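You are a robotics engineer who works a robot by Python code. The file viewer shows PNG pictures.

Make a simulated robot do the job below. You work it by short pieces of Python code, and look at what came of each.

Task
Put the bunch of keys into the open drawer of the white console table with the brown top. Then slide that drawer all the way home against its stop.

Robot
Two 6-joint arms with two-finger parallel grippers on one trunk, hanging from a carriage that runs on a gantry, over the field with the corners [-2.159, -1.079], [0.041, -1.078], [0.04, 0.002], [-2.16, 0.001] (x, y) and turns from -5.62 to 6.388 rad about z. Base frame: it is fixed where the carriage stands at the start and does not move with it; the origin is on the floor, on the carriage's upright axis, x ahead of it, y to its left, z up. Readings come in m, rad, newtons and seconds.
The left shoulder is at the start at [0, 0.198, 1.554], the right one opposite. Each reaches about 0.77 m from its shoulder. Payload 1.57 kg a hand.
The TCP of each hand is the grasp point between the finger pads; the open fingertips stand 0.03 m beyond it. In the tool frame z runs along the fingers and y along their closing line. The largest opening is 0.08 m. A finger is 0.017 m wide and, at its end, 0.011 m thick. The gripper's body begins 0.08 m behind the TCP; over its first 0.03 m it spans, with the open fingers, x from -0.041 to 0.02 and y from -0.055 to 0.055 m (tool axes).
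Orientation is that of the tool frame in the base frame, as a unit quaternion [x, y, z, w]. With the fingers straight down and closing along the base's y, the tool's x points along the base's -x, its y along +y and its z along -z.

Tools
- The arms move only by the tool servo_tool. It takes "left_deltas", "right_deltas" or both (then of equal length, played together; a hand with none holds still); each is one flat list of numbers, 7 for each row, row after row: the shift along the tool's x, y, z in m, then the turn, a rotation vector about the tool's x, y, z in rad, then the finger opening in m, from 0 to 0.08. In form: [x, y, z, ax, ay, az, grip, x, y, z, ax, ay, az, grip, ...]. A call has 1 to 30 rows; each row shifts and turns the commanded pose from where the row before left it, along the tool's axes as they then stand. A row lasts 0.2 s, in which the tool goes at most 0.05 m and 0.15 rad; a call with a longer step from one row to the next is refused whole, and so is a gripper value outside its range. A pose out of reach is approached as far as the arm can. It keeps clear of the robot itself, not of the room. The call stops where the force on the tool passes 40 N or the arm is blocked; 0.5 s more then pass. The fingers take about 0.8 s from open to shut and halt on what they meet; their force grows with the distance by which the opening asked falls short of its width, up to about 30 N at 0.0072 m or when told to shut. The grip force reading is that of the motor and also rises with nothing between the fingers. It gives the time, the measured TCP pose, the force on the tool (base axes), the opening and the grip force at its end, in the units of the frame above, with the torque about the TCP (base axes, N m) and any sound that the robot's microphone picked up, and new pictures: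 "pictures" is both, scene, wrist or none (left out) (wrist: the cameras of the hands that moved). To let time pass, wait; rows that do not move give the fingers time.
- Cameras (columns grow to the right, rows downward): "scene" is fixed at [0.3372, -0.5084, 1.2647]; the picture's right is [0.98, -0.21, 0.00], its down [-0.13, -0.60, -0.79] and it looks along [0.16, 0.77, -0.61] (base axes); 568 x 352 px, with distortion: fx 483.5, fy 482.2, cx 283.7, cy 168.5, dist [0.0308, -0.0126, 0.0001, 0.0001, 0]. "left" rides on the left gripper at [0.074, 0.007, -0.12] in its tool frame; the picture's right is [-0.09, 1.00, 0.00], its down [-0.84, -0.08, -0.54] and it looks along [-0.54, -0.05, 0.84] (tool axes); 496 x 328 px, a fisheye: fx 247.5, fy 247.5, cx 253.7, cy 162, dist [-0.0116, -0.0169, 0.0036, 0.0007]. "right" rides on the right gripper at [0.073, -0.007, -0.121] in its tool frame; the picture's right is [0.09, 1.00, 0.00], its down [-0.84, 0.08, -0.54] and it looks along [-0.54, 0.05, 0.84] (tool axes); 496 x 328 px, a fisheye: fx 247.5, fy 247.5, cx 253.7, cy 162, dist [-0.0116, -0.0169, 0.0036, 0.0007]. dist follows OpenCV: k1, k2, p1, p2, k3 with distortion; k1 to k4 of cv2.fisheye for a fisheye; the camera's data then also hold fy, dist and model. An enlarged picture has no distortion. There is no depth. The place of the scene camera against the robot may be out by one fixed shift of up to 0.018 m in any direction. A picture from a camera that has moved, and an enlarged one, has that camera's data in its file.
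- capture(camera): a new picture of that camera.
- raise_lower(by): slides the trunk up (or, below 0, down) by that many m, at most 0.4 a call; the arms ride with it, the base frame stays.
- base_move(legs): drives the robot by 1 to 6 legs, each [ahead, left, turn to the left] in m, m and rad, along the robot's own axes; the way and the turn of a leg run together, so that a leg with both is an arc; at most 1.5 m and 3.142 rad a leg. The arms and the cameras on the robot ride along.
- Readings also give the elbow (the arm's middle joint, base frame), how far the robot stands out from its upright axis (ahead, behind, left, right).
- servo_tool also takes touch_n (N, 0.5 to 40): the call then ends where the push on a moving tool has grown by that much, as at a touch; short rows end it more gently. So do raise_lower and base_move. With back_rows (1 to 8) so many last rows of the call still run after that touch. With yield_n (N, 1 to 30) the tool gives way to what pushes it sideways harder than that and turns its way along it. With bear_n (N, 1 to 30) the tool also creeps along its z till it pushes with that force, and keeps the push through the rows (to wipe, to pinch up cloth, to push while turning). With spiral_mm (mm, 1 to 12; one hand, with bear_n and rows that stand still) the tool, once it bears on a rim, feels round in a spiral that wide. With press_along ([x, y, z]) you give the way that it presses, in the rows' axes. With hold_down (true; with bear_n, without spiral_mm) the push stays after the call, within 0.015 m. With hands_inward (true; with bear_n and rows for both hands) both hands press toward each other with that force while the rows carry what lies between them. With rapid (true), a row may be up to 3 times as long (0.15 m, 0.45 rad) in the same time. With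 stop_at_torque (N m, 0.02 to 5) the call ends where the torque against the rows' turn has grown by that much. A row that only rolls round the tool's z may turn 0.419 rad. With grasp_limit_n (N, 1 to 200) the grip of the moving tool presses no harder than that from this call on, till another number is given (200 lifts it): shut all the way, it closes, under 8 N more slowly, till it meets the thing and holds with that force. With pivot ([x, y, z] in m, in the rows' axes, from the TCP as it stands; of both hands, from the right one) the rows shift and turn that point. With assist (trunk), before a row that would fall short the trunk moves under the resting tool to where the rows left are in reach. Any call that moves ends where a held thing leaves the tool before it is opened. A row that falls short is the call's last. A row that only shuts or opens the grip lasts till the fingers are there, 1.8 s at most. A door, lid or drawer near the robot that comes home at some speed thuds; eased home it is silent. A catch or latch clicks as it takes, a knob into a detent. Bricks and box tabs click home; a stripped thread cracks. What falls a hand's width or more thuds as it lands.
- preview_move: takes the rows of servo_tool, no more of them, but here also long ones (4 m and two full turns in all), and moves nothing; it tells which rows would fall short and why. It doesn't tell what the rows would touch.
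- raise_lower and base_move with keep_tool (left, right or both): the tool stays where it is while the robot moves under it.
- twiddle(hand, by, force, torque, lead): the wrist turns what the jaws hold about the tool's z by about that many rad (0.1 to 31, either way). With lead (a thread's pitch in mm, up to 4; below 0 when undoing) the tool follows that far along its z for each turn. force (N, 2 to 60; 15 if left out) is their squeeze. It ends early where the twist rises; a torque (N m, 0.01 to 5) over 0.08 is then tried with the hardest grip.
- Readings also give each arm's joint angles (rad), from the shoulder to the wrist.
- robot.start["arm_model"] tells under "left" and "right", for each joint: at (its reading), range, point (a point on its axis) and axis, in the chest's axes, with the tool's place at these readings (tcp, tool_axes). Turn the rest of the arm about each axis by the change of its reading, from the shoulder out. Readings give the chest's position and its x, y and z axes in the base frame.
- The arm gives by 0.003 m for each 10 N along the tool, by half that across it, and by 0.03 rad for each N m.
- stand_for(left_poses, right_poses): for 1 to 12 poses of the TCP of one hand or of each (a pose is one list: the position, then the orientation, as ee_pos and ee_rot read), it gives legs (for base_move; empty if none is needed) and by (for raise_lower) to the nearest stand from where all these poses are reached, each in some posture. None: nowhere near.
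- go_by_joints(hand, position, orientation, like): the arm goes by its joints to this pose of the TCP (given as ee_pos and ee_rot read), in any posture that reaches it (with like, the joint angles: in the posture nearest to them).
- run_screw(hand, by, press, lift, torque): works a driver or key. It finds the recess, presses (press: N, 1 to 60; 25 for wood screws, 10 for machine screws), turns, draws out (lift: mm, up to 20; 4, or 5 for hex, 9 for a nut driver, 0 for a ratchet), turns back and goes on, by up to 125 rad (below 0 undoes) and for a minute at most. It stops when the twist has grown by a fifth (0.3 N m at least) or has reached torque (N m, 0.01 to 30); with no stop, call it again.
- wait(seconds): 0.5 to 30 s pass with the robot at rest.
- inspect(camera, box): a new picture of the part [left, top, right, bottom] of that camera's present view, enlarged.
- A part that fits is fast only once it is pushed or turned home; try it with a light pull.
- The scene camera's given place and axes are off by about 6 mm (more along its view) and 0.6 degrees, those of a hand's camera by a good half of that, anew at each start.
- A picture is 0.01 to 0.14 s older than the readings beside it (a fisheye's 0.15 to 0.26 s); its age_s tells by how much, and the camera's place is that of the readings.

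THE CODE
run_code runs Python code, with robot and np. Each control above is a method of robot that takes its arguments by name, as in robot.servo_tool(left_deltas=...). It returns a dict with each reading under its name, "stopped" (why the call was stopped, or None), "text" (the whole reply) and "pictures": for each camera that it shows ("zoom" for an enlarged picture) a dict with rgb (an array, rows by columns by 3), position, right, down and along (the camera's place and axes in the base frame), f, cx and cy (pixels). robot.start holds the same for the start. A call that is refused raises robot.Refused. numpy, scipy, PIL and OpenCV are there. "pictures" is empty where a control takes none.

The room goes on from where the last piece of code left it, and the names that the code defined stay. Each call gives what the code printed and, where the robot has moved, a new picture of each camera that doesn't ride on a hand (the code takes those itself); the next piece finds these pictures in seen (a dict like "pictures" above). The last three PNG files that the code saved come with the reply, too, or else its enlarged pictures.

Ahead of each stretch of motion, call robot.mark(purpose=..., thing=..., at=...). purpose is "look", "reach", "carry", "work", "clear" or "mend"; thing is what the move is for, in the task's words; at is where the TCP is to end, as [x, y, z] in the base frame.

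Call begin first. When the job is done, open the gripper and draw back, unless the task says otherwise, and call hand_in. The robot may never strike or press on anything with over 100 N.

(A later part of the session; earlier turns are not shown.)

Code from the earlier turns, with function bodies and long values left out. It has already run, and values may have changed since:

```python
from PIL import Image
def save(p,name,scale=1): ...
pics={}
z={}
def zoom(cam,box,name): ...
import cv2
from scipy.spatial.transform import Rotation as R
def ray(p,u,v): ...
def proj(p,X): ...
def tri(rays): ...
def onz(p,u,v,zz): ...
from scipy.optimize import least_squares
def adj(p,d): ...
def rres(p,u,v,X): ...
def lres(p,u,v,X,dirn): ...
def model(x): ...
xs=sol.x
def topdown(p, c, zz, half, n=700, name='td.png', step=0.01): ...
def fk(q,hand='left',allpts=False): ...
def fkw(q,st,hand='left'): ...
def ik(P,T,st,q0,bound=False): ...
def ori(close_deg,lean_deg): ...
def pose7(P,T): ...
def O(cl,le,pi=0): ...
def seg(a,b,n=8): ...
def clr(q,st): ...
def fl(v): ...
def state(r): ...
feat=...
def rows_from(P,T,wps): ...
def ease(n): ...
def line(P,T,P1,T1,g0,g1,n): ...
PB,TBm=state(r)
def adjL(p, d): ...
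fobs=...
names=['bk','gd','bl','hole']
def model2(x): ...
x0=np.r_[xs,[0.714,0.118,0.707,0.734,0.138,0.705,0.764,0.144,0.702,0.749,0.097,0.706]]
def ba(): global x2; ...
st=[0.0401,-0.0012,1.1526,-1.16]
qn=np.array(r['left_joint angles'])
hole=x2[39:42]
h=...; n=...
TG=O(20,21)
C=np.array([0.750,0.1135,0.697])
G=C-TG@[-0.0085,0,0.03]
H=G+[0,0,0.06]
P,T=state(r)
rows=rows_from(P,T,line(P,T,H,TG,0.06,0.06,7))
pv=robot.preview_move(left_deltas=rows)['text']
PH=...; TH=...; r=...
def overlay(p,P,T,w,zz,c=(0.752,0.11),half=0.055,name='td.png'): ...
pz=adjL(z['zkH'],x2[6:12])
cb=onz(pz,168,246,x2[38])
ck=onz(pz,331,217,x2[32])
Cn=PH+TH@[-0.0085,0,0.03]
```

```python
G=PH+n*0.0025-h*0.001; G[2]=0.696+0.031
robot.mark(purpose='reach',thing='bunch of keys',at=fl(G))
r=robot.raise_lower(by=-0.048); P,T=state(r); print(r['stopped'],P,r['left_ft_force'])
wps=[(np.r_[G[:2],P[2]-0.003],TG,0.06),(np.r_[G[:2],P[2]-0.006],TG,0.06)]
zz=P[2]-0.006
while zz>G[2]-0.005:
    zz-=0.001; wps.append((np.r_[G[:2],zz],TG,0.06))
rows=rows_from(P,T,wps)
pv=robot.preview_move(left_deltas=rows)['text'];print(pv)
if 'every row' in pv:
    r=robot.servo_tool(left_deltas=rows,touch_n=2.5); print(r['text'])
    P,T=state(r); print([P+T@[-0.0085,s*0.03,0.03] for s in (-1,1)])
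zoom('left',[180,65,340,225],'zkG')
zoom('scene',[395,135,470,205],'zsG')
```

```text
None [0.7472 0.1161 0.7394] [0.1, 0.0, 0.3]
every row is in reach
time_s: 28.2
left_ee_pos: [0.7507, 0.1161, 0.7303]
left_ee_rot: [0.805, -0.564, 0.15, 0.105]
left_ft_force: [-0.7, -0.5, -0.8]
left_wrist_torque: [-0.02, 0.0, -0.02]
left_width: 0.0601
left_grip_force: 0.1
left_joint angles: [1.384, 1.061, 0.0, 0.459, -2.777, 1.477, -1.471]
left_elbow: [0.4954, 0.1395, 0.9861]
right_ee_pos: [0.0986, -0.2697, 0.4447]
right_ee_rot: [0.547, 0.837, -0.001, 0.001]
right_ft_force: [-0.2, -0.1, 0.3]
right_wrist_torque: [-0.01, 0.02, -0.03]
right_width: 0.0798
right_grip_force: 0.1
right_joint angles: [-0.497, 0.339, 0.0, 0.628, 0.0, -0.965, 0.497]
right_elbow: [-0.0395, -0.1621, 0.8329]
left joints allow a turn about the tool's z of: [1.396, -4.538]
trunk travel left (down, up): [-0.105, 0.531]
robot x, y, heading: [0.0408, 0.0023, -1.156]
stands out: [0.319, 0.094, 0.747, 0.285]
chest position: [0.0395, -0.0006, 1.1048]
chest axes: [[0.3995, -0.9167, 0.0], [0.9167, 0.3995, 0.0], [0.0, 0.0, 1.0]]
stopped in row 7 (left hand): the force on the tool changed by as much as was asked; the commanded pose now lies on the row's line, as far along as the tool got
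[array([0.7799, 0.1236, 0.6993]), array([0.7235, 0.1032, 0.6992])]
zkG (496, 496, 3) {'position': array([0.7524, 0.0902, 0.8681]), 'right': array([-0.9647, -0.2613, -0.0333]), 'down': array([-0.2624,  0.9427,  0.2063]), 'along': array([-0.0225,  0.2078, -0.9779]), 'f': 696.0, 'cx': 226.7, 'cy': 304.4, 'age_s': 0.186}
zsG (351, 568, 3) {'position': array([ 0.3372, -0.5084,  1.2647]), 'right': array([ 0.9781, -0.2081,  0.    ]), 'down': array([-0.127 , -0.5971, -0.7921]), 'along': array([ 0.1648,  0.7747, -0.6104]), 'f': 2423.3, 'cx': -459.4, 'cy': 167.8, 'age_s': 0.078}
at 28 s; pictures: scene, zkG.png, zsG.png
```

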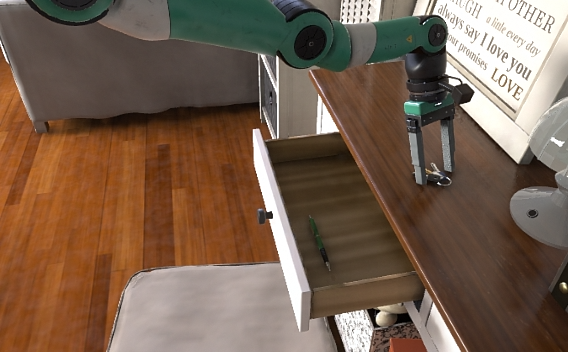

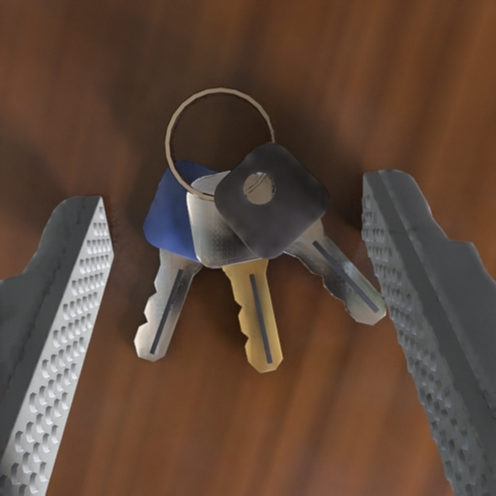

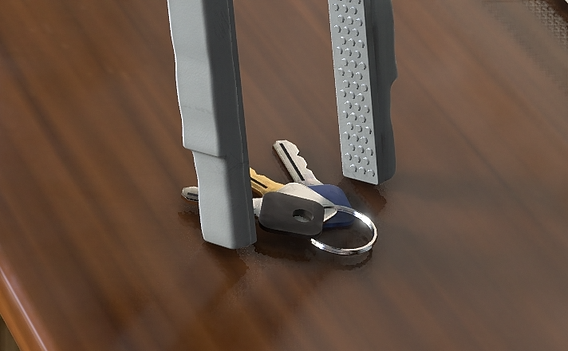

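```python
feat['zkG']=dict(bk=(378,312),gd=(269,362),bl=(152,353),hole=(259,188))
ba()
p=zoom('scene',[410,158,460,192],'zsG2'); 
im=np.clip((p['rgb']/255.)**0.7*255*1.2,0,255).astype(np.uint8)
Image.fromarray(im).resize((1136,702),Image.LANCZOS).save('zsG2.png')
overlay(adjL(z['zkG'],x2[6:12]),P,T,0.06,x2[35])
```

```text
12.2201671374559 [ 0.0021 -0.0048 -0.0057 -0.0034  0.0054 -0.0013] [-0.0032  0.0012  0.0013 -0.0002  0.0049  0.0014]
[-0.0033  0.6391  0.5885  0.6934  0.4569 -0.077   0.3761  0.5753  0.6736
  0.0141  0.4344 -0.7789]
[[0.7154 0.1194 0.7042]
 [0.7365 0.1393 0.7013]
 [0.7654 0.1455 0.6992]
 [0.7507 0.0987 0.7036]] [0.0006 0.0006 0.0015]
zsG2 (351, 568, 3) {'position': array([ 0.3372, -0.5084,  1.2647]), 'right': array([ 0.9781, -0.2081,  0.    ]), 'down': array([-0.127 , -0.5971, -0.7921]), 'along': array([ 0.1648,  0.7747, -0.6104]), 'f': 4990.3, 'cx': -1272.7, 'cy': 108.2, 'age_s': 0.078}
at 28 s; pictures: zsG2.png, td.png
```

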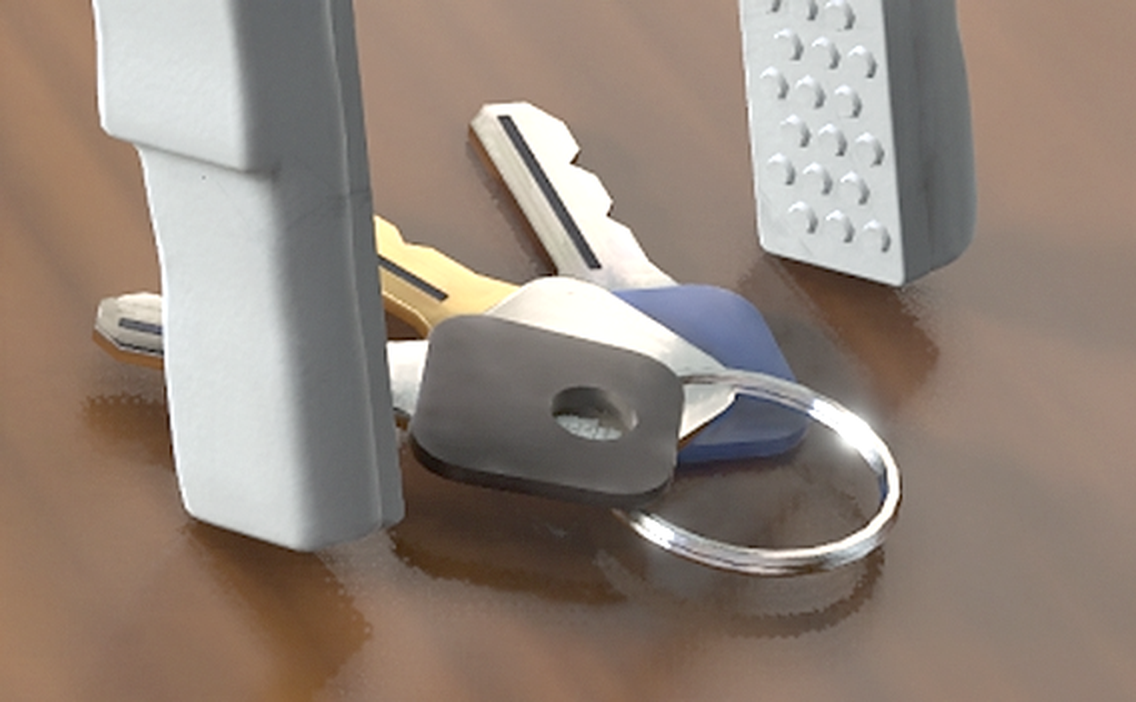

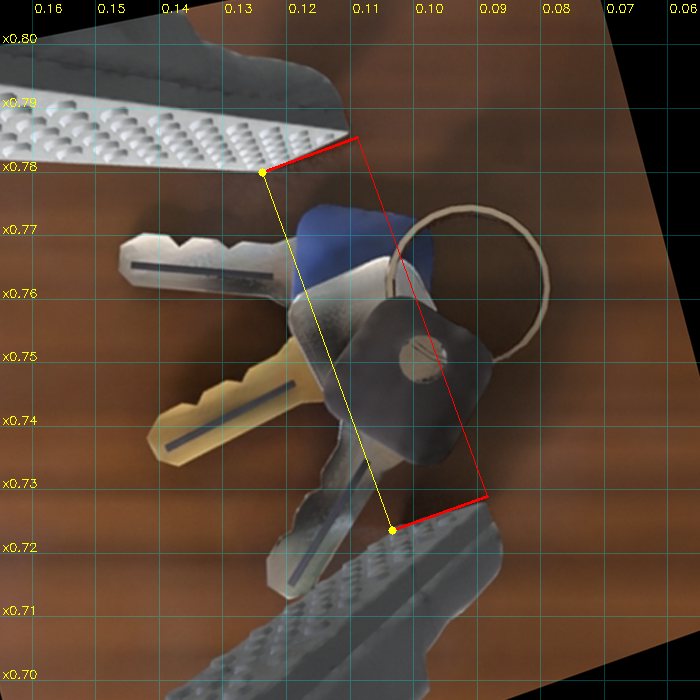

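```python
Rz=R.from_rotvec([0,0,np.radians(4)]).as_matrix(); pv0=np.array([0.732,0.105,P[2]])
P1=pv0+Rz@(P-pv0); T1=Rz@T
rows=rows_from(P,T,[(P1,T1,0.054),(P1,T1,0.0),(P1,T1,0.0)])
robot.mark(purpose='reach',thing='bunch of keys',at=fl(P1))
r=robot.servo_tool(left_deltas=rows,grasp_limit_n=15); print(r['text'])
P,T=state(r); PG,TGm=P.copy(),T.copy()
zoom('left',[180,65,340,225],'zkC')
zoom('scene',[405,153,465,197],'zsC')
```

```text
time_s: 30.0
left_ee_pos: [0.7506, 0.118, 0.7331]
left_ee_rot: [0.826, -0.534, 0.151, 0.097]
left_ft_force: [-1.1, 0.3, 6.3]
left_mean force: [-1.8, 0.05, 6.28]
left_wrist_torque: [0.02, -0.12, 0.04]
left_width: 0.035
left_grip_force: 14.0
left_joint angles: [1.382, 1.0, 0.0, 0.602, -2.787, 1.529, -1.372]
left_elbow: [0.4873, 0.1395, 0.9711]
right_ee_pos: [0.099, -0.2695, 0.4446]
right_ee_rot: [0.547, 0.837, -0.001, 0.001]
right_ft_force: [0.7, 0.4, 0.1]
right_mean force: [0.35, 0.28, 0.24]
right_wrist_torque: [-0.01, 0.0, -0.01]
right_width: 0.0798
right_grip_force: 0.1
right_joint angles: [-0.497, 0.339, 0.0, 0.628, 0.0, -0.963, 0.497]
right_elbow: [-0.0395, -0.1621, 0.8329]
left joints allow a turn about the tool's z of: [1.571, -4.363]
trunk travel left (down, up): [-0.105, 0.531]
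robot x, y, heading: [0.0408, 0.0023, -1.154]
stands out: [0.319, 0.094, 0.742, 0.285]
chest position: [0.0397, -0.0005, 1.1049]
chest axes: [[0.3996, -0.9167, 0.0], [0.9167, 0.3996, 0.0003], [-0.0003, -0.0001, 1.0]]
zkC (496, 496, 3) {'position': array([0.7553, 0.0919, 0.8705]), 'right': array([-0.9434, -0.33  , -0.0324]), 'down': array([-0.3293,  0.9204,  0.2108]), 'along': array([-0.0397,  0.2096, -0.977 ]), 'f': 696.0, 'cx': 226.7, 'cy': 304.4, 'age_s': 0.205}
zsC (351, 568, 3) {'position': array([ 0.3372, -0.5084,  1.2647]), 'right': array([ 0.9781, -0.2081,  0.    ]), 'down': array([-0.127 , -0.5971, -0.7921]), 'along': array([ 0.1648,  0.7747, -0.6104]), 'f': 3849.6, 'cx': -916.9, 'cy': 123.6, 'age_s': 0.064}
at 30 s; pictures: scene, zkC.png, zsC.png
```

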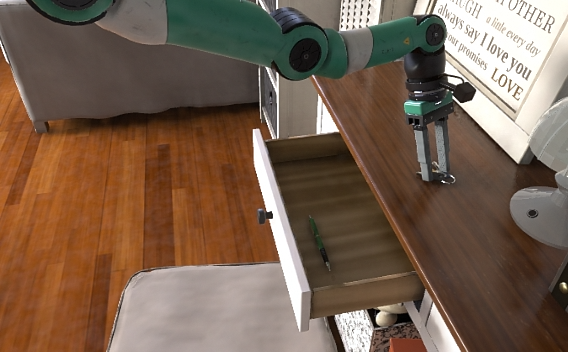

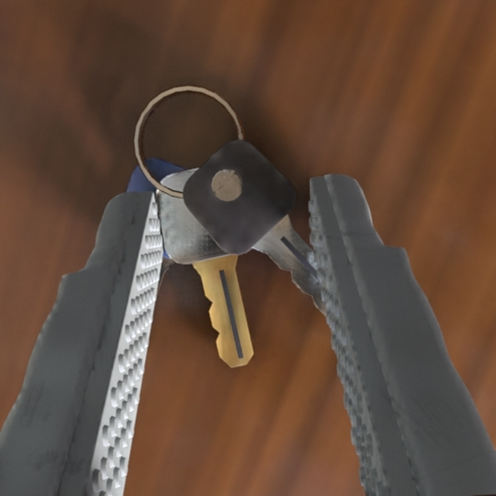

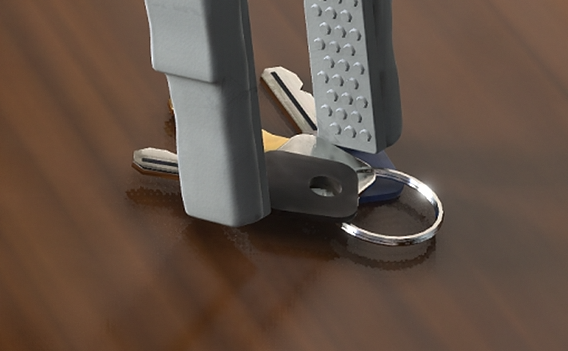

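```python
def bright(p,name,s=2,g=0.7):
    im=np.clip((p['rgb']/255.)**g*255*1.1,0,255).astype(np.uint8)
    Image.fromarray(im).resize((im.shape[1]*s,im.shape[0]*s),Image.LANCZOS).save(name)
bright(zoom('scene',[410,158,460,192],'zsC2'),'zsC2.png')
bright(zoom('left',[205,90,305,190],'zkC2'),'zkC2.png')
overlay(adjL(z['zkC2'],x2[6:12]),P,T,0.035,0.705)
```

```text
zsC2 (351, 568, 3) {'position': array([ 0.3372, -0.5084,  1.2647]), 'right': array([ 0.9781, -0.2081,  0.    ]), 'down': array([-0.127 , -0.5971, -0.7921]), 'along': array([ 0.1648,  0.7747, -0.6104]), 'f': 4990.3, 'cx': -1272.7, 'cy': 108.2, 'age_s': 0.064}
zkC2 (496, 496, 3) {'position': array([0.7553, 0.0919, 0.8705]), 'right': array([-0.9434, -0.33  , -0.0324]), 'down': array([-0.3293,  0.9204,  0.2108]), 'along': array([-0.0397,  0.2096, -0.977 ]), 'f': 1172.7, 'cx': 241.2, 'cy': 358.7, 'age_s': 0.205}
at 30 s; pictures: zsC2.png, zkC2.png, td.png
```

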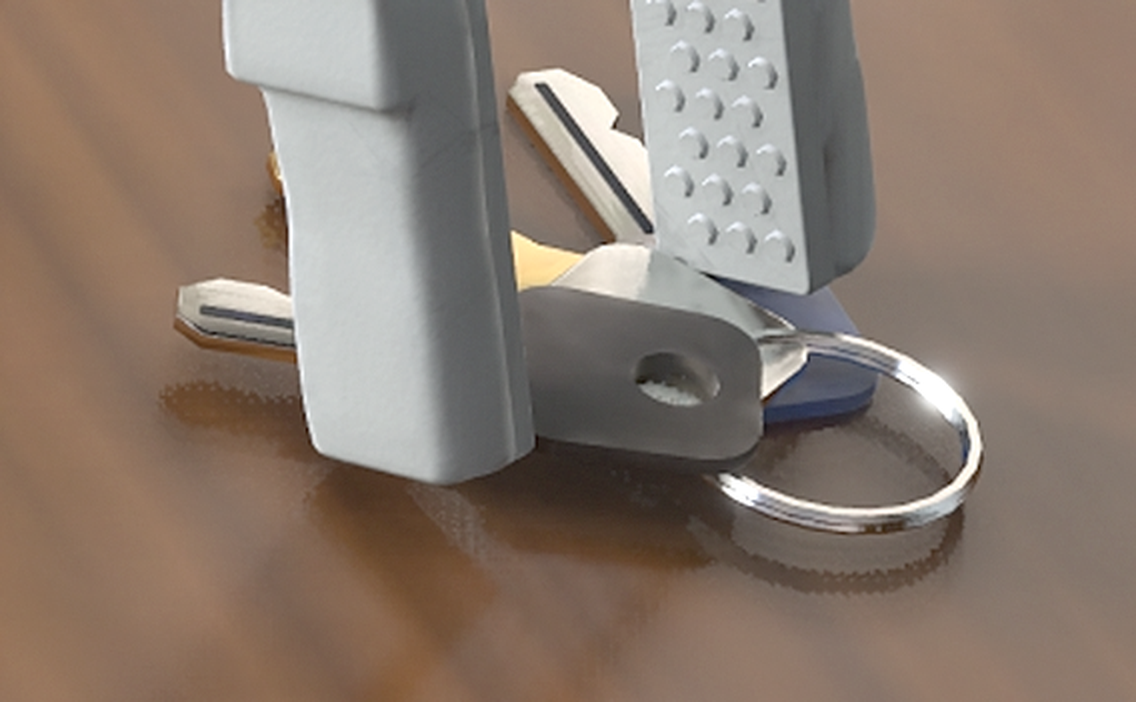

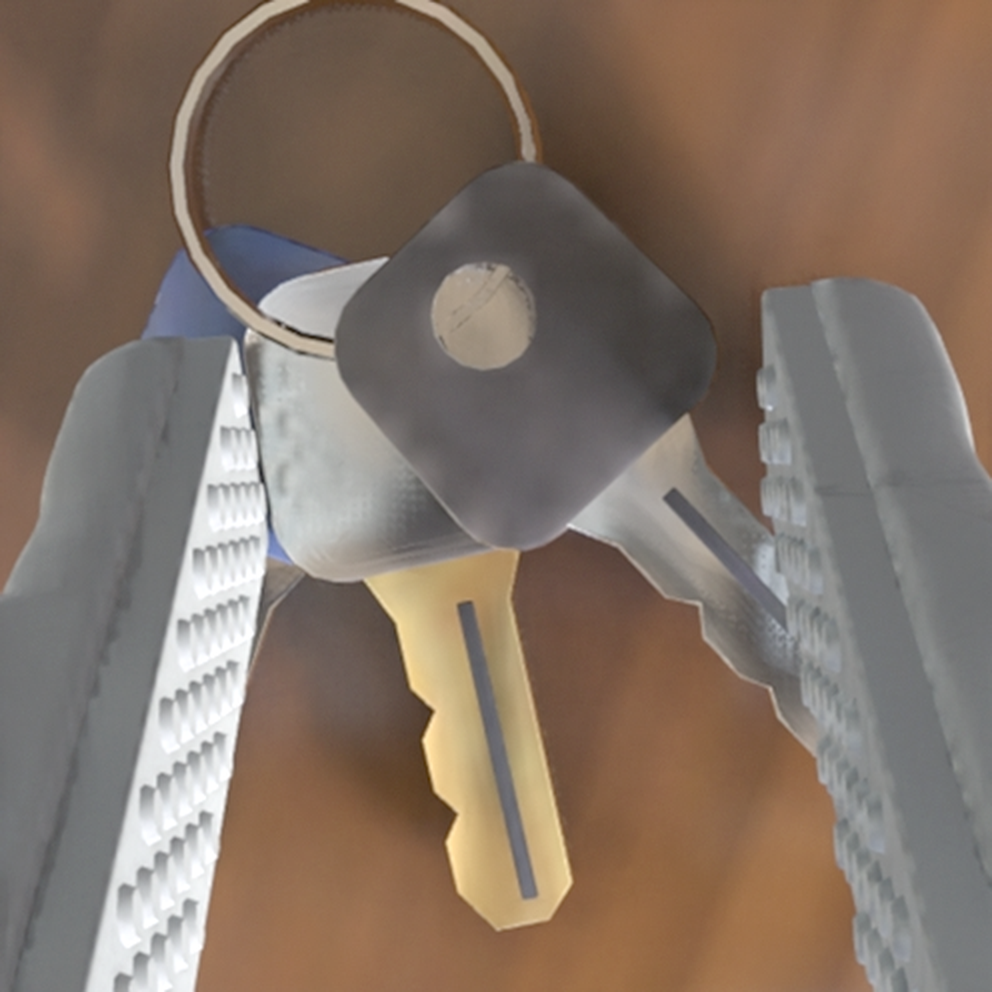

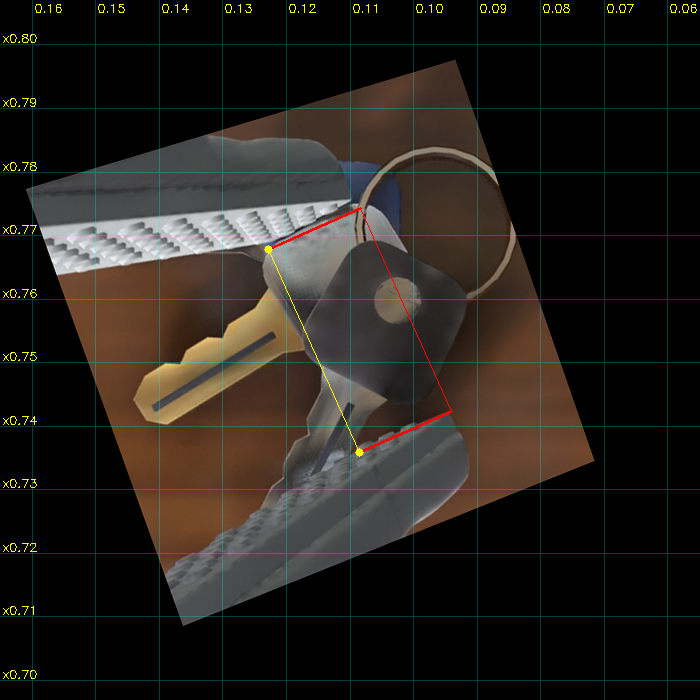

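```python
L1=P+np.array([-0.002,0,0.017])
robot.mark(purpose='carry',thing='bunch of keys',at=fl(L1))
r=robot.servo_tool(left_deltas=rows_from(P,T,line(P,T,L1,T,0,0,4))); print(r['text'])
P,T=state(r)
bright(zoom('scene',[405,145,465,192],'zsL'),'zsL.png')
bright(zoom('left',[205,90,305,190],'zkL'),'zkL.png')
```

```text
time_s: 31.4
left_ee_pos: [0.7497, 0.1179, 0.7423]
left_ee_rot: [0.826, -0.533, 0.152, 0.101]
left_ft_force: [0.4, 0.5, -1.0]
left_wrist_torque: [-0.02, -0.01, 0.05]
left_width: 0.0118
left_grip_force: 0.1
left_joint angles: [1.386, 0.986, 0.0, 0.674, -2.782, 1.588, -1.354]
left_elbow: [0.4868, 0.1406, 0.9674]
right_ee_pos: [0.0986, -0.2696, 0.4447]
right_ee_rot: [0.547, 0.837, -0.001, 0.001]
right_ft_force: [-0.4, -0.2, 0.9]
right_wrist_torque: [-0.01, -0.05, -0.01]
right_width: 0.0798
right_grip_force: 0.0
right_joint angles: [-0.497, 0.337, 0.0, 0.628, 0.0, -0.965, 0.497]
right_elbow: [-0.0395, -0.1621, 0.8329]
left joints allow a turn about the tool's z of: [1.571, -4.363]
trunk travel left (down, up): [-0.105, 0.531]
robot x, y, heading: [0.0408, 0.0023, -1.156]
stands out: [0.319, 0.094, 0.74, 0.285]
chest position: [0.0395, -0.0006, 1.1049]
chest axes: [[0.3995, -0.9167, 0.0], [0.9167, 0.3995, 0.0001], [-0.0001, 0.0, 1.0]]
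stopped in row 3 (left hand): the held thing left the tool; the commanded pose is now the measured one
zsL (351, 568, 3) {'position': array([ 0.3372, -0.5084,  1.2647]), 'right': array([ 0.9781, -0.2081,  0.    ]), 'down': array([-0.127 , -0.5971, -0.7921]), 'along': array([ 0.1648,  0.7747, -0.6104]), 'f': 3609.0, 'cx': -841.8, 'cy': 175.4, 'age_s': 0.076}
zkL (496, 496, 3) {'position': array([0.754 , 0.0917, 0.8803]), 'right': array([-0.9439, -0.3294, -0.0247]), 'down': array([-0.3273,  0.9223,  0.2058]), 'along': array([-0.045 ,  0.2023, -0.9783]), 'f': 1172.7, 'cx': 241.2, 'cy': 358.7, 'age_s': 0.184}
at 32 s; pictures: scene, zsL.png, zkL.png
```

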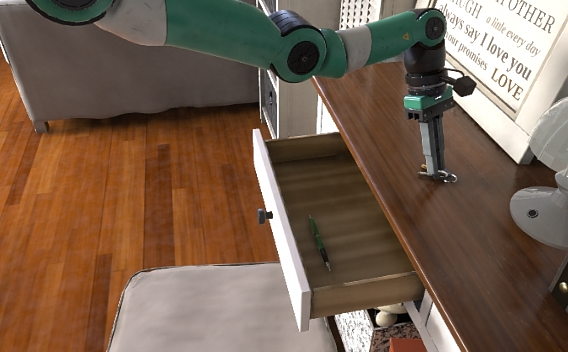

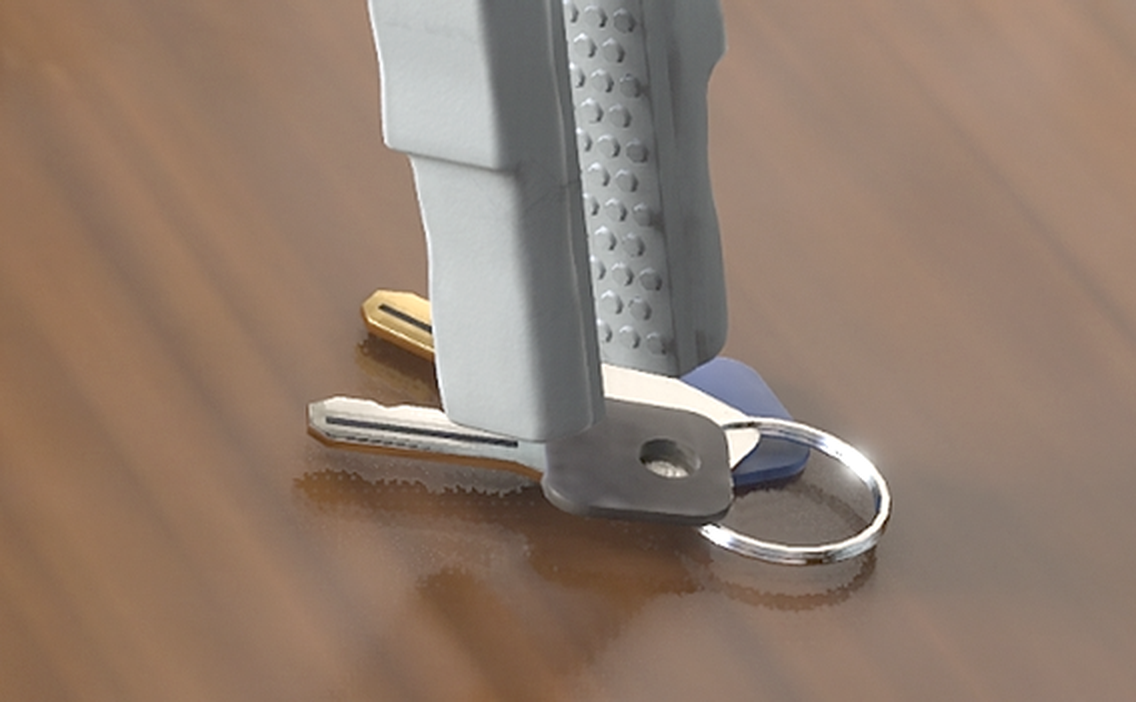

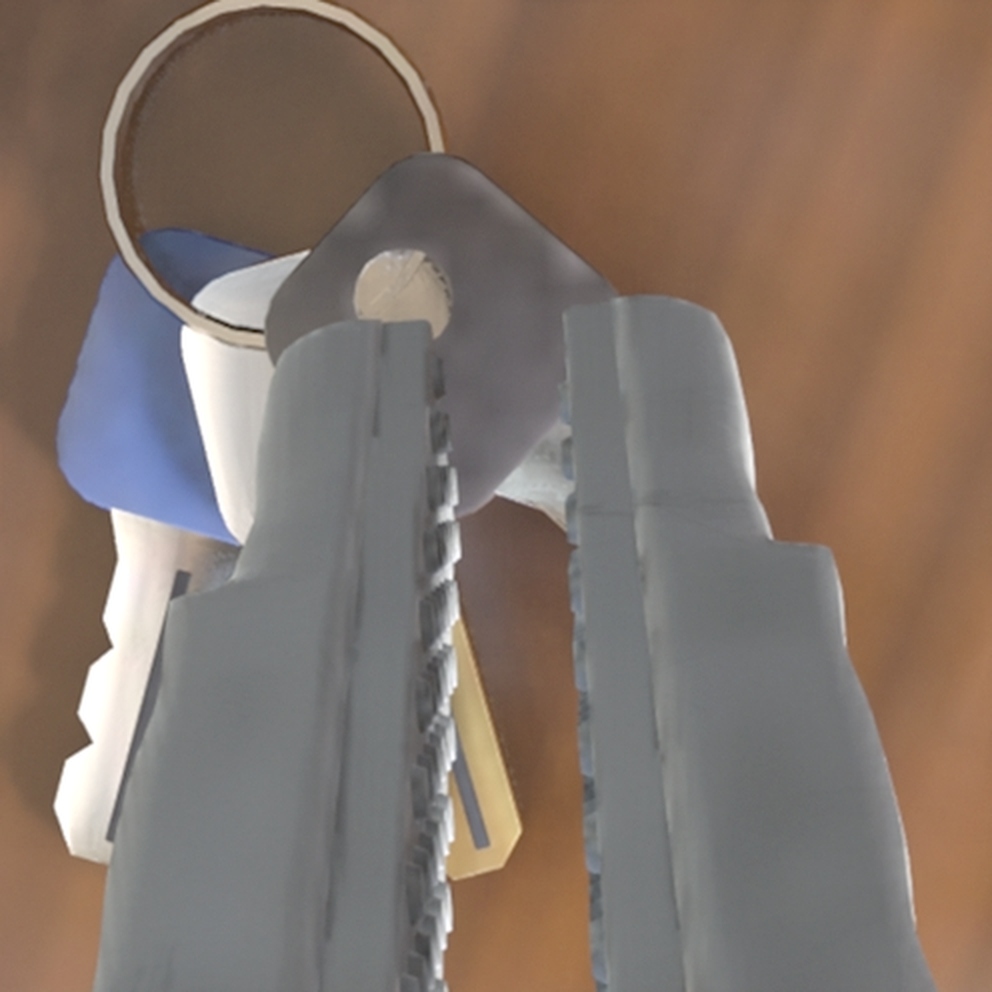

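```python
pz=adjL(z['zkL'],x2[6:12]); pg=adjL(z['zkG'],x2[6:12])
new=np.array([onz(pz,484/2,848/2,0.7013),onz(pz,110/2,840/2,0.6992),onz(pz,402/2,298/2,0.7045),onz(pz,272/2,172/2,0.7005)])[:,:2]
old=np.array([onz(pg,269,362,0.7013),onz(pg,152,353,0.6992),onz(pg,259,188,0.7045),onz(pg,220,144,0.7005)])[:,:2]
a=old-old.mean(0);b=new-new.mean(0)
ang=np.arctan2((a[:,0]*b[:,1]-a[:,1]*b[:,0]).sum(),(a*b).sum()); R2=np.array([[np.cos(ang),-np.sin(ang)],[np.sin(ang),np.cos(ang)]])
mv=lambda X: R2@(np.array(X)[:2]-old.mean(0))+new.mean(0)
print(np.degrees(ang),new.mean(0)-old.mean(0),b-a@R2.T)
cb=mv(onz(pg,144,230,0.6995)); ck=mv(onz(pg,329,198,0.7045)); print(cb,ck,np.degrees(np.arctan2(*(cb-ck)[::-1])),np.linalg.norm(cb-ck))
cdeg=27; n=np.array([np.cos(np.radians(cdeg)),np.sin(np.radians(cdeg)),0]); h=np.array([n[1],-n[0],0])
mid=np.r_[(cb+ck)/2,0.699]; C=mid+h*((np.r_[cb,0.699]-mid)@h-0.0005)
print('h',(np.r_[cb,0]-C)@h,(np.r_[ck,0]-C)@h)
TG=O(cdeg,21); G=C-TG@[-0.0085,0,0.03]; print(G)
overlay(pz,G,TG,0.056,0.6995,c=(0.762,0.112))
st=[0.0395,-0.0006,1.1049,-1.16]; qn=np.array(r['left_joint angles']); off=P-fkw(qn,st)[0]; print(off)
for dz in (0,0.02,0.04,0.06):
    s2=list(st);s2[2]-=dz; print(dz,ik(G-off,TG,s2,qn))
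print(robot.preview_move(left_deltas=rows_from(P,T,[(G+[0,0,0.012],TG,0.056),(G-[0,0,0.003],TG,0.056)]))['text'])
```

```text
7.79031334653227 [0.0103 0.0042] [[-0.0003  0.    ]
 [ 0.0003 -0.0001]
 [ 0.     -0.0001]
 [ 0.      0.0002]]
[0.785  0.1226] [0.7479 0.0982] 33.30434443004739 0.04446916224118061
h 0.0004999999999999932 0.005383144363322301
[0.7638 0.1155 0.7301]
[-0.0003 -0.0013 -0.0008]
0 (array([ 1.3735,  1.1452,  0.    ,  0.2703, -2.7771,  1.334 , -1.385 ]), np.float64(1.1581930400189346e-09), np.float64(0.08521925618158654))
0.02 (array([ 1.3735,  1.0607,  0.    ,  0.5449, -2.7871,  1.5119, -1.3175]), np.float64(4.014512960254248e-08), np.float64(0.07523199123794955))
0.04 (array([ 1.3735,  1.0495,  0.    ,  0.6536, -2.7876,  1.6035, -1.2836]), np.float64(5.683792871835407e-09), np.float64(0.07478680883189437))
0.06 (array([ 1.3735,  1.0542,  0.    ,  0.7278, -2.7856,  1.6773, -1.2562]), np.float64(7.777983924187814e-13), np.float64(0.07669592388906254))
every row is in reach
at 32 s; pictures: scene, td.png
```

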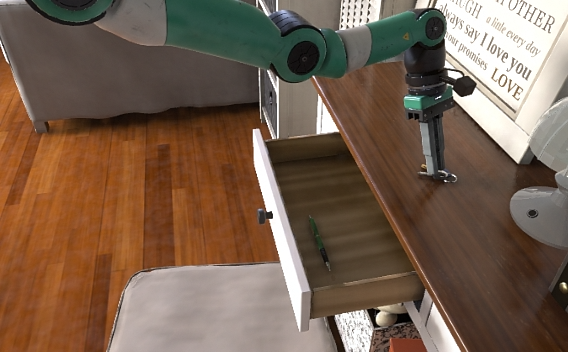

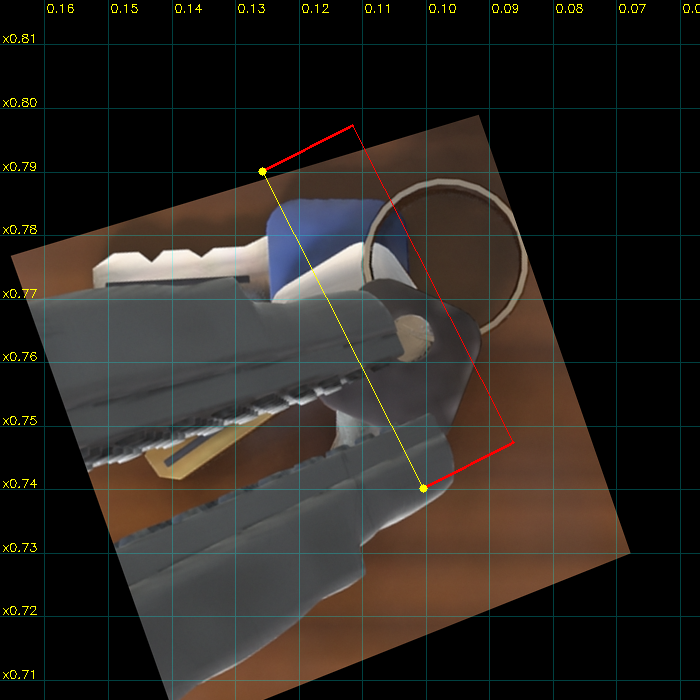

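```python
cdeg=30; n=np.array([np.cos(np.radians(cdeg)),np.sin(np.radians(cdeg)),0]); h=np.array([n[1],-n[0],0])
C=mid+h*((np.r_[cb,0.699]-mid)@h-0.0005)
TG=O(cdeg,21); G=C-TG@[-0.0085,0,0.03]; print(G)
U=G+[0,0,0.0135]
wps=line(P,T,U,TG,0.056,0.056,3)+[(U,TG,0.056)]
robot.mark(purpose='mend',thing='bunch of keys',at=fl(G))
r=robot.servo_tool(left_deltas=rows_from(P,T,wps)); P,T=state(r); print(r['stopped'],P,r['left_width'],r['left_joint angles'])
if r['stopped'] is None and r['left_width']>0.054 and np.linalg.norm((P-U)[:2])<0.003:
    r=robot.raise_lower(by=-0.010); P,T=state(r); print(r['text'])
print([P+T@[-0.0085,s*0.028,0.03] for s in (-1,1)])
bright(zoom('scene',[410,155,465,192],'zsM'),'zsM.png')
bright(zoom('left',[195,80,320,205],'zkM'),'zkM.png')
overlay(adjL(z['zkM'],x2[6:12]),P,T,r['left_width'],0.7005,c=(0.765,0.112),half=0.04)
```

```text
[0.7642 0.1144 0.7301]
None [0.7622 0.1135 0.7453] 0.0561 [1.367, 1.014, 0.0, 0.616, -2.796, 1.513, -1.255]
time_s: 33.8
left_ee_pos: [0.7628, 0.1145, 0.7341]
left_ee_rot: [0.851, -0.493, 0.157, 0.091]
left_ft_force: [0.6, 0.3, 0.1]
left_wrist_torque: [0.0, 0.03, -0.05]
left_width: 0.0561
left_grip_force: 0.0
left_joint angles: [1.367, 1.021, 0.0, 0.604, -2.796, 1.51, -1.258]
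left_elbow: [0.491, 0.1326, 0.9642]
right_ee_pos: [0.0974, -0.2695, 0.4362]
right_ee_rot: [0.547, 0.837, -0.001, 0.001]
right_ft_force: [0.2, -0.1, 0.2]
right_wrist_torque: [0.02, 0.0, 0.02]
right_width: 0.0798
right_grip_force: 0.1
right_joint angles: [-0.499, 0.337, 0.0, 0.632, 0.0, -0.967, 0.499]
right_elbow: [-0.0384, -0.1632, 0.8233]
trunk travel left (down, up): [-0.095, 0.541]
robot x, y, heading: [0.0408, 0.0023, -1.156]
stands out: [0.319, 0.094, 0.754, 0.285]
chest position: [0.0383, -0.001, 1.0959]
chest axes: [[0.3995, -0.9167, 0.0001], [0.9167, 0.3995, 0.0001], [-0.0001, 0.0, 1.0]]
[array([0.7885, 0.126 , 0.703 ]), array([0.7399, 0.0982, 0.703 ])]
zsM (351, 568, 3) {'position': array([ 0.3372, -0.5084,  1.2647]), 'right': array([ 0.9781, -0.2081,  0.    ]), 'down': array([-0.127 , -0.5971, -0.7921]), 'along': array([ 0.1648,  0.7747, -0.6104]), 'f': 4582.9, 'cx': -1169.1, 'cy': 128.0, 'age_s': 0.059}
zkM (496, 496, 3) {'position': array([0.7695, 0.0882, 0.8708]), 'right': array([-0.906 , -0.4219, -0.0342]), 'down': array([-0.4193,  0.8833,  0.2093]), 'along': array([-0.0582,  0.204 , -0.9773]), 'f': 921.4, 'cx': 231.8, 'cy': 327.9, 'age_s': 0.2}
at 34 s; pictures: scene, zsM.png, zkM.png, td.png
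```

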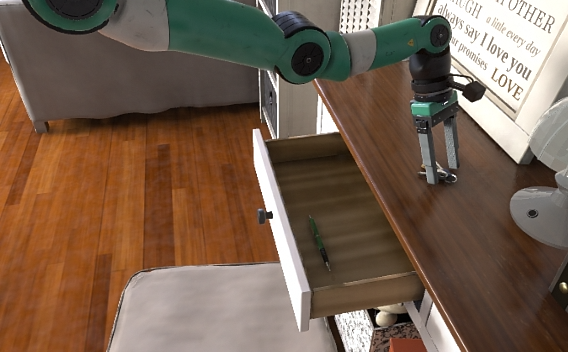

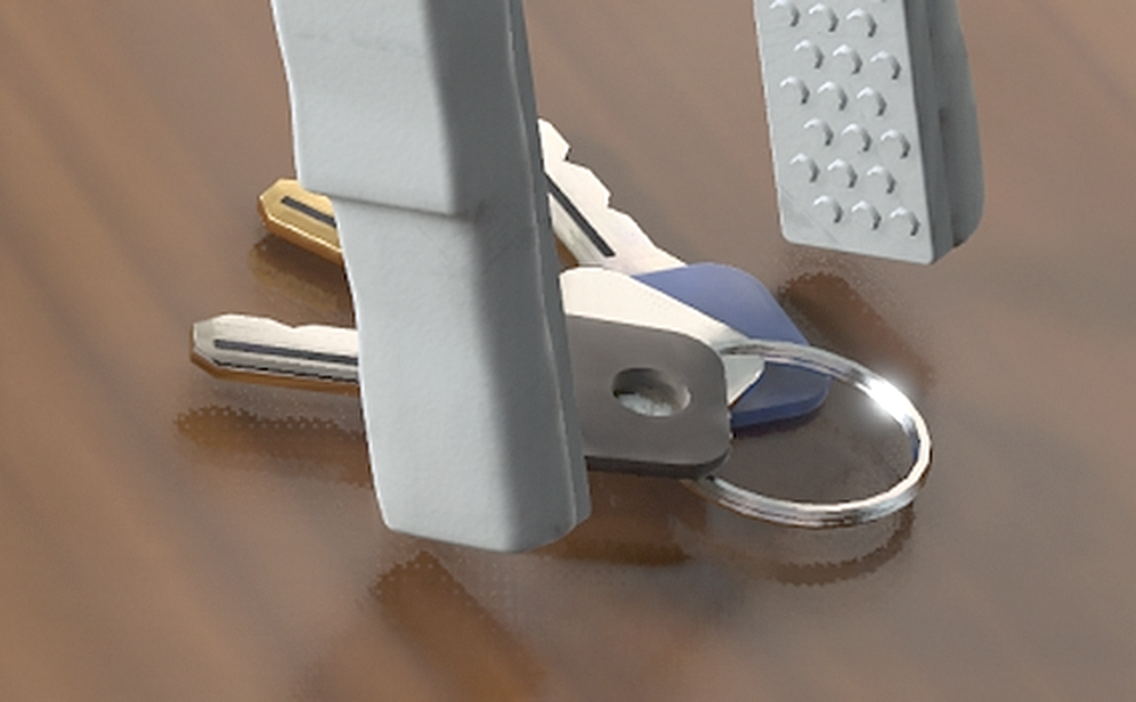

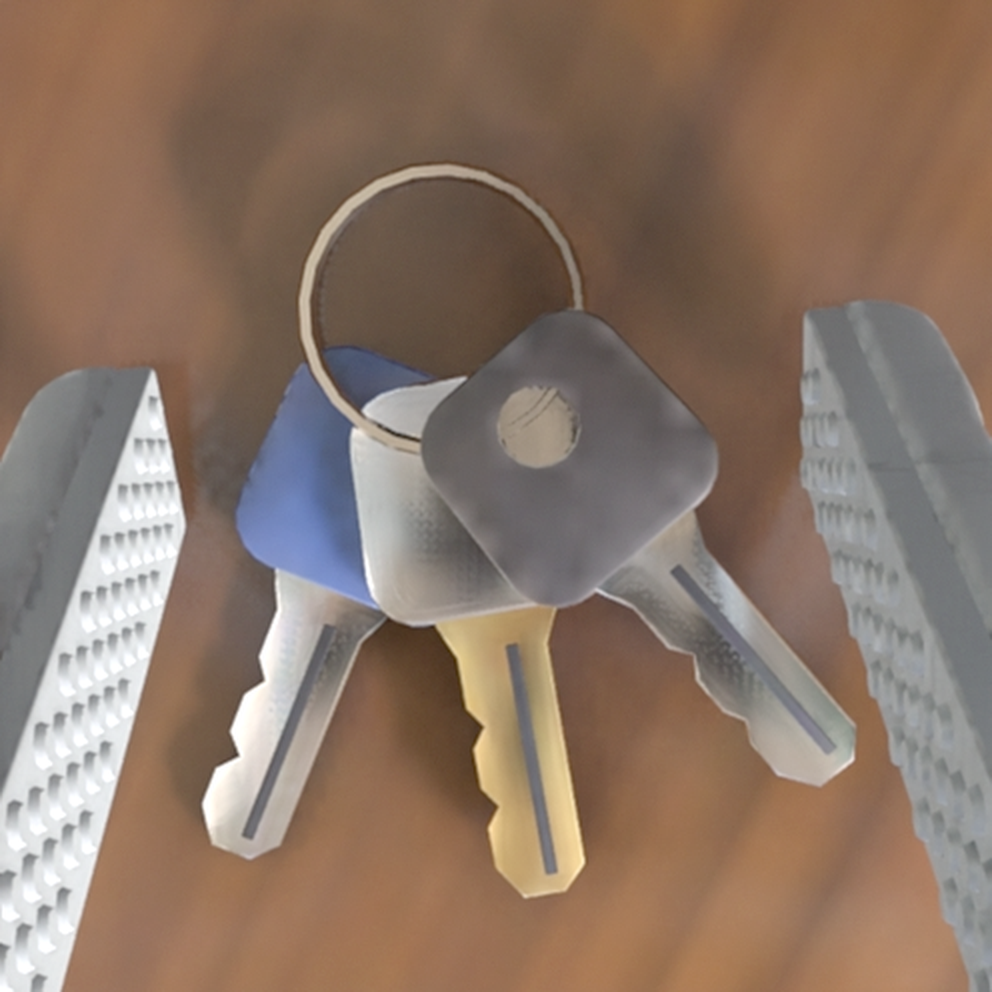

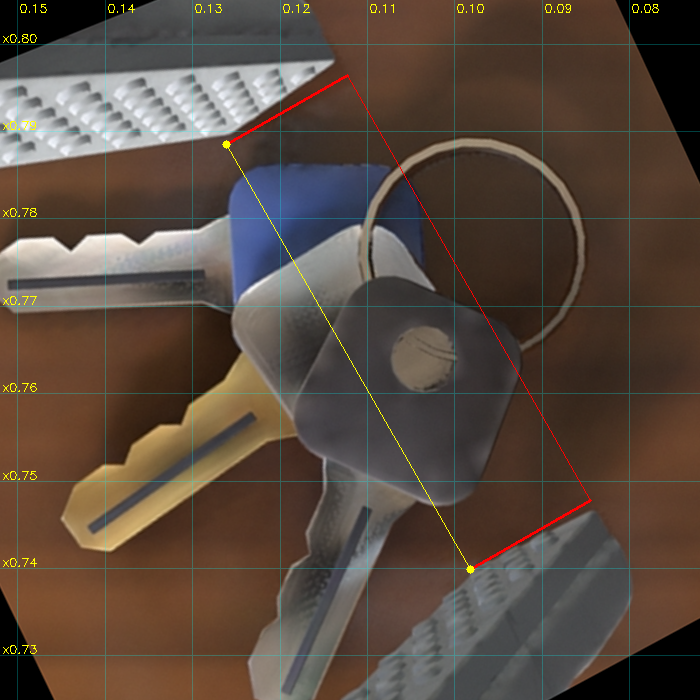

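```python
G=P+n*0.0012-h*0.0007
wps=[(np.r_[G[:2],P[2]-d],T,0.056) for d in (0.0015,0.0025,0.0032,0.0039,0.0046,0.0053,0.006,0.0067)]
robot.mark(purpose='mend',thing='bunch of keys',at=fl(np.r_[G[:2],0.730]))
r=robot.servo_tool(left_deltas=rows_from(P,T,wps),touch_n=3); P,T=state(r); print(r['text'])
print([P+T@[-0.0085,s*0.028,0.03] for s in (-1,1)])
bright(zoom('scene',[410,155,465,192],'zsM'),'zsM.png')
zoom('left',[195,80,320,205],'zkM')
overlay(adjL(z['zkM'],x2[6:12]),P,T,r['left_width'],0.7005,c=(0.765,0.112),half=0.04)
```

```text
time_s: 35.5
left_ee_pos: [0.7624, 0.1156, 0.7318]
left_ee_rot: [0.851, -0.493, 0.157, 0.09]
left_ft_force: [-0.2, -1.1, 0.6]
left_wrist_torque: [0.01, 0.0, 0.01]
left_width: 0.0561
left_grip_force: 0.1
left_joint angles: [1.37, 1.028, 0.0, 0.572, -2.794, 1.489, -1.269]
left_elbow: [0.4927, 0.1333, 0.9678]
right_ee_pos: [0.0975, -0.2695, 0.4362]
right_ee_rot: [0.547, 0.837, -0.001, 0.001]
right_ft_force: [0.5, 0.4, 0.1]
right_wrist_torque: [0.01, -0.03, 0.07]
right_width: 0.0798
right_grip_force: 0.0
right_joint angles: [-0.497, 0.339, 0.0, 0.628, 0.0, -0.965, 0.497]
right_elbow: [-0.0384, -0.1632, 0.8233]
left joints allow a turn about the tool's z of: [1.745, -4.189]
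trunk travel left (down, up): [-0.095, 0.541]
robot x, y, heading: [0.0408, 0.0023, -1.156]
stands out: [0.319, 0.094, 0.754, 0.285]
chest position: [0.0382, -0.001, 1.096]
chest axes: [[0.3995, -0.9167, 0.0], [0.9167, 0.3995, 0.0], [0.0, 0.0, 1.0]]
stopped in row 6 (left hand): the force on the tool changed by as much as was asked; the commanded pose now lies on the row's line, as far along as the tool got
[array([0.7881, 0.1272, 0.7008]), array([0.7395, 0.0993, 0.7007])]
zsM (351, 568, 3) {'position': array([ 0.3372, -0.5084,  1.2647]), 'right': array([ 0.9781, -0.2081,  0.    ]), 'down': array([-0.127 , -0.5971, -0.7921]), 'along': array([ 0.1648,  0.7747, -0.6104]), 'f': 4582.9, 'cx': -1169.1, 'cy': 128.0, 'age_s': 0.074}
zkM (496, 496, 3) {'position': array([0.7704, 0.0899, 0.8678]), 'right': array([-0.9059, -0.4223, -0.0321]), 'down': array([-0.4193,  0.8835,  0.2089]), 'along': array([-0.0598,  0.2027, -0.9775]), 'f': 921.4, 'cx': 231.8, 'cy': 327.9, 'age_s': 0.182}
at 35 s; pictures: scene, zsM.png, zkM.png, td.png
```

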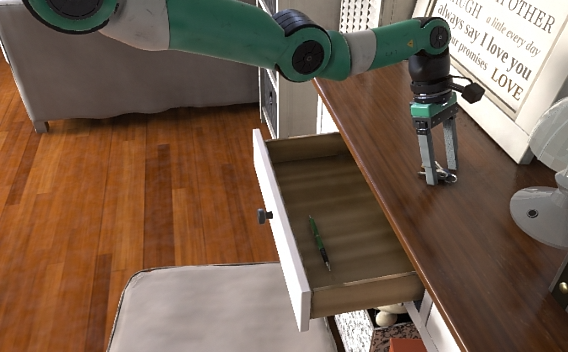

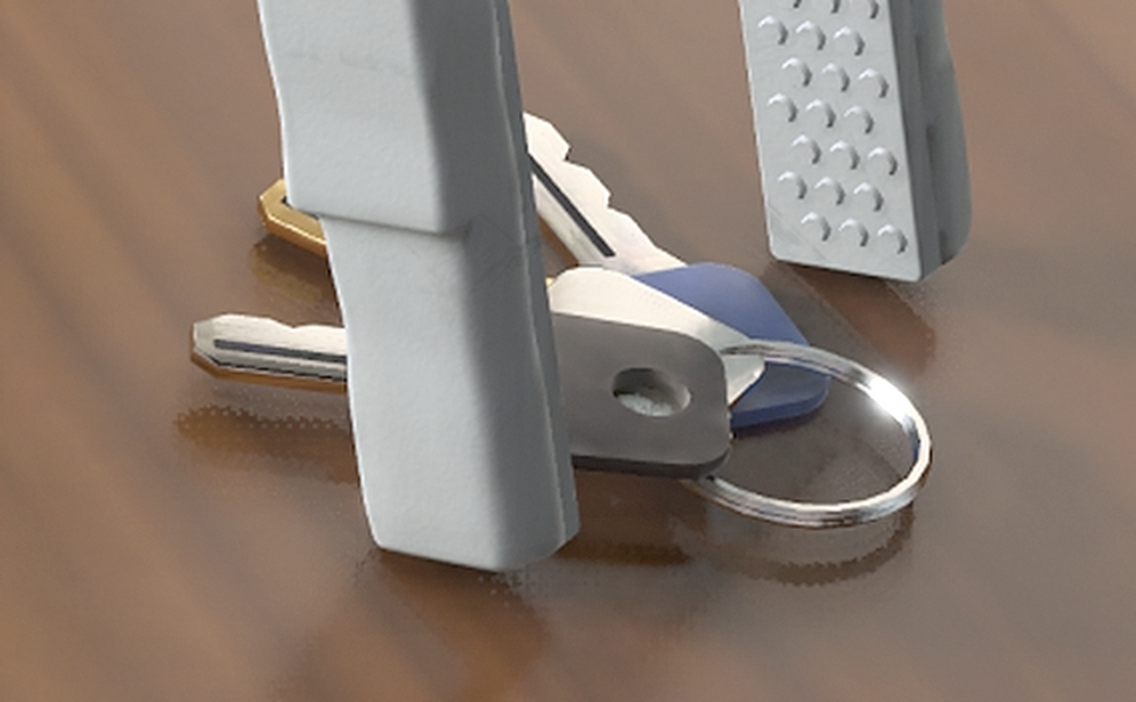

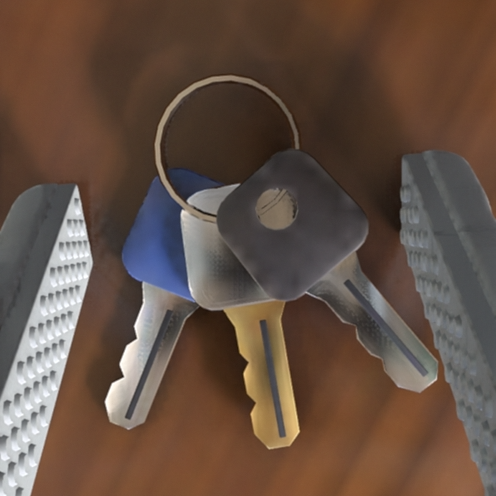

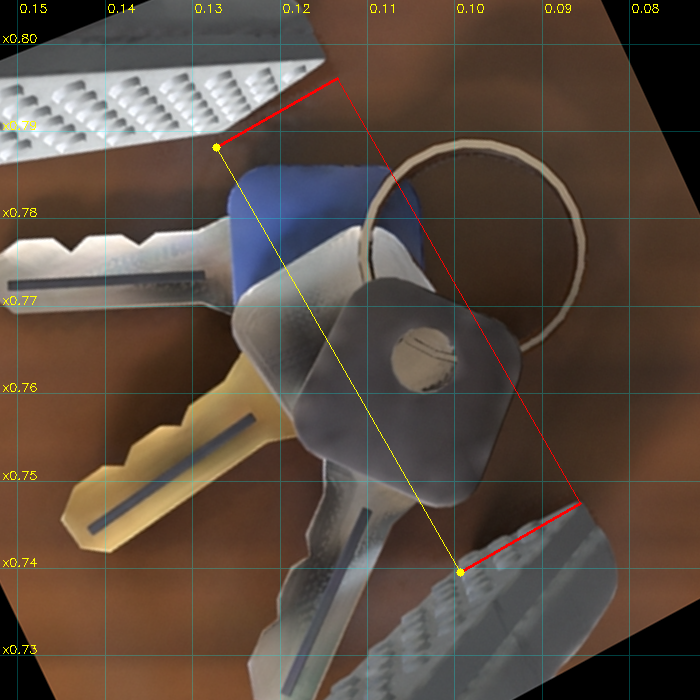

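```python
robot.mark(purpose='mend',thing='bunch of keys',at=fl(P))
r=robot.servo_tool(left_deltas=[0,0,0,0,0,0,0]*2,grasp_limit_n=7.5); P,T=state(r); print(r['text'])
PG,TGm=P.copy(),T.copy()
bright(zoom('scene',[410,155,465,192],'zsC'),'zsC.png')
bright(zoom('left',[195,80,320,205],'zkC'),'zkC.png')
```

```text
time_s: 37.0
left_ee_pos: [0.762, 0.1163, 0.7313]
left_ee_rot: [0.851, -0.493, 0.157, 0.09]
left_ft_force: [0.9, 0.3, 1.4]
left_mean force: [-0.02, -0.12, 0.43]
left_wrist_torque: [-0.02, 0.01, 0.02]
left_width: 0.0437
left_grip_force: 4.9
left_joint angles: [1.372, 1.025, 0.0, 0.579, -2.794, 1.494, -1.269]
left_elbow: [0.491, 0.1369, 0.9654]
right_ee_pos: [0.0976, -0.2696, 0.4362]
right_ee_rot: [0.547, 0.837, -0.001, 0.001]
right_ft_force: [0.4, -0.2, -0.6]
right_mean force: [0.16, 0.04, 0.07]
right_wrist_torque: [-0.02, 0.02, -0.03]
right_width: 0.0798
right_grip_force: 0.1
right_joint angles: [-0.497, 0.339, 0.0, 0.628, 0.0, -0.965, 0.497]
right_elbow: [-0.0384, -0.1632, 0.8233]
left joints allow a turn about the tool's z of: [1.745, -4.189]
trunk travel left (down, up): [-0.095, 0.541]
robot x, y, heading: [0.0408, 0.0023, -1.156]
stands out: [0.319, 0.094, 0.75, 0.285]
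chest position: [0.0382, -0.001, 1.096]
chest axes: [[0.3995, -0.9167, 0.0], [0.9167, 0.3995, 0.0001], [-0.0001, 0.0, 1.0]]
zsC (351, 568, 3) {'position': array([ 0.3372, -0.5084,  1.2647]), 'right': array([ 0.9781, -0.2081,  0.    ]), 'down': array([-0.127 , -0.5971, -0.7921]), 'along': array([ 0.1648,  0.7747, -0.6104]), 'f': 4582.9, 'cx': -1169.1, 'cy': 128.0, 'age_s': 0.093}
zkC (496, 496, 3) {'position': array([0.7702, 0.0895, 0.8686]), 'right': array([-0.9062, -0.4216, -0.0341]), 'down': array([-0.419 ,  0.8837,  0.2084]), 'along': array([-0.0577,  0.2031, -0.9774]), 'f': 921.4, 'cx': 231.8, 'cy': 327.9, 'age_s': 0.2}
at 37 s; pictures: scene, zsC.png, zkC.png
```

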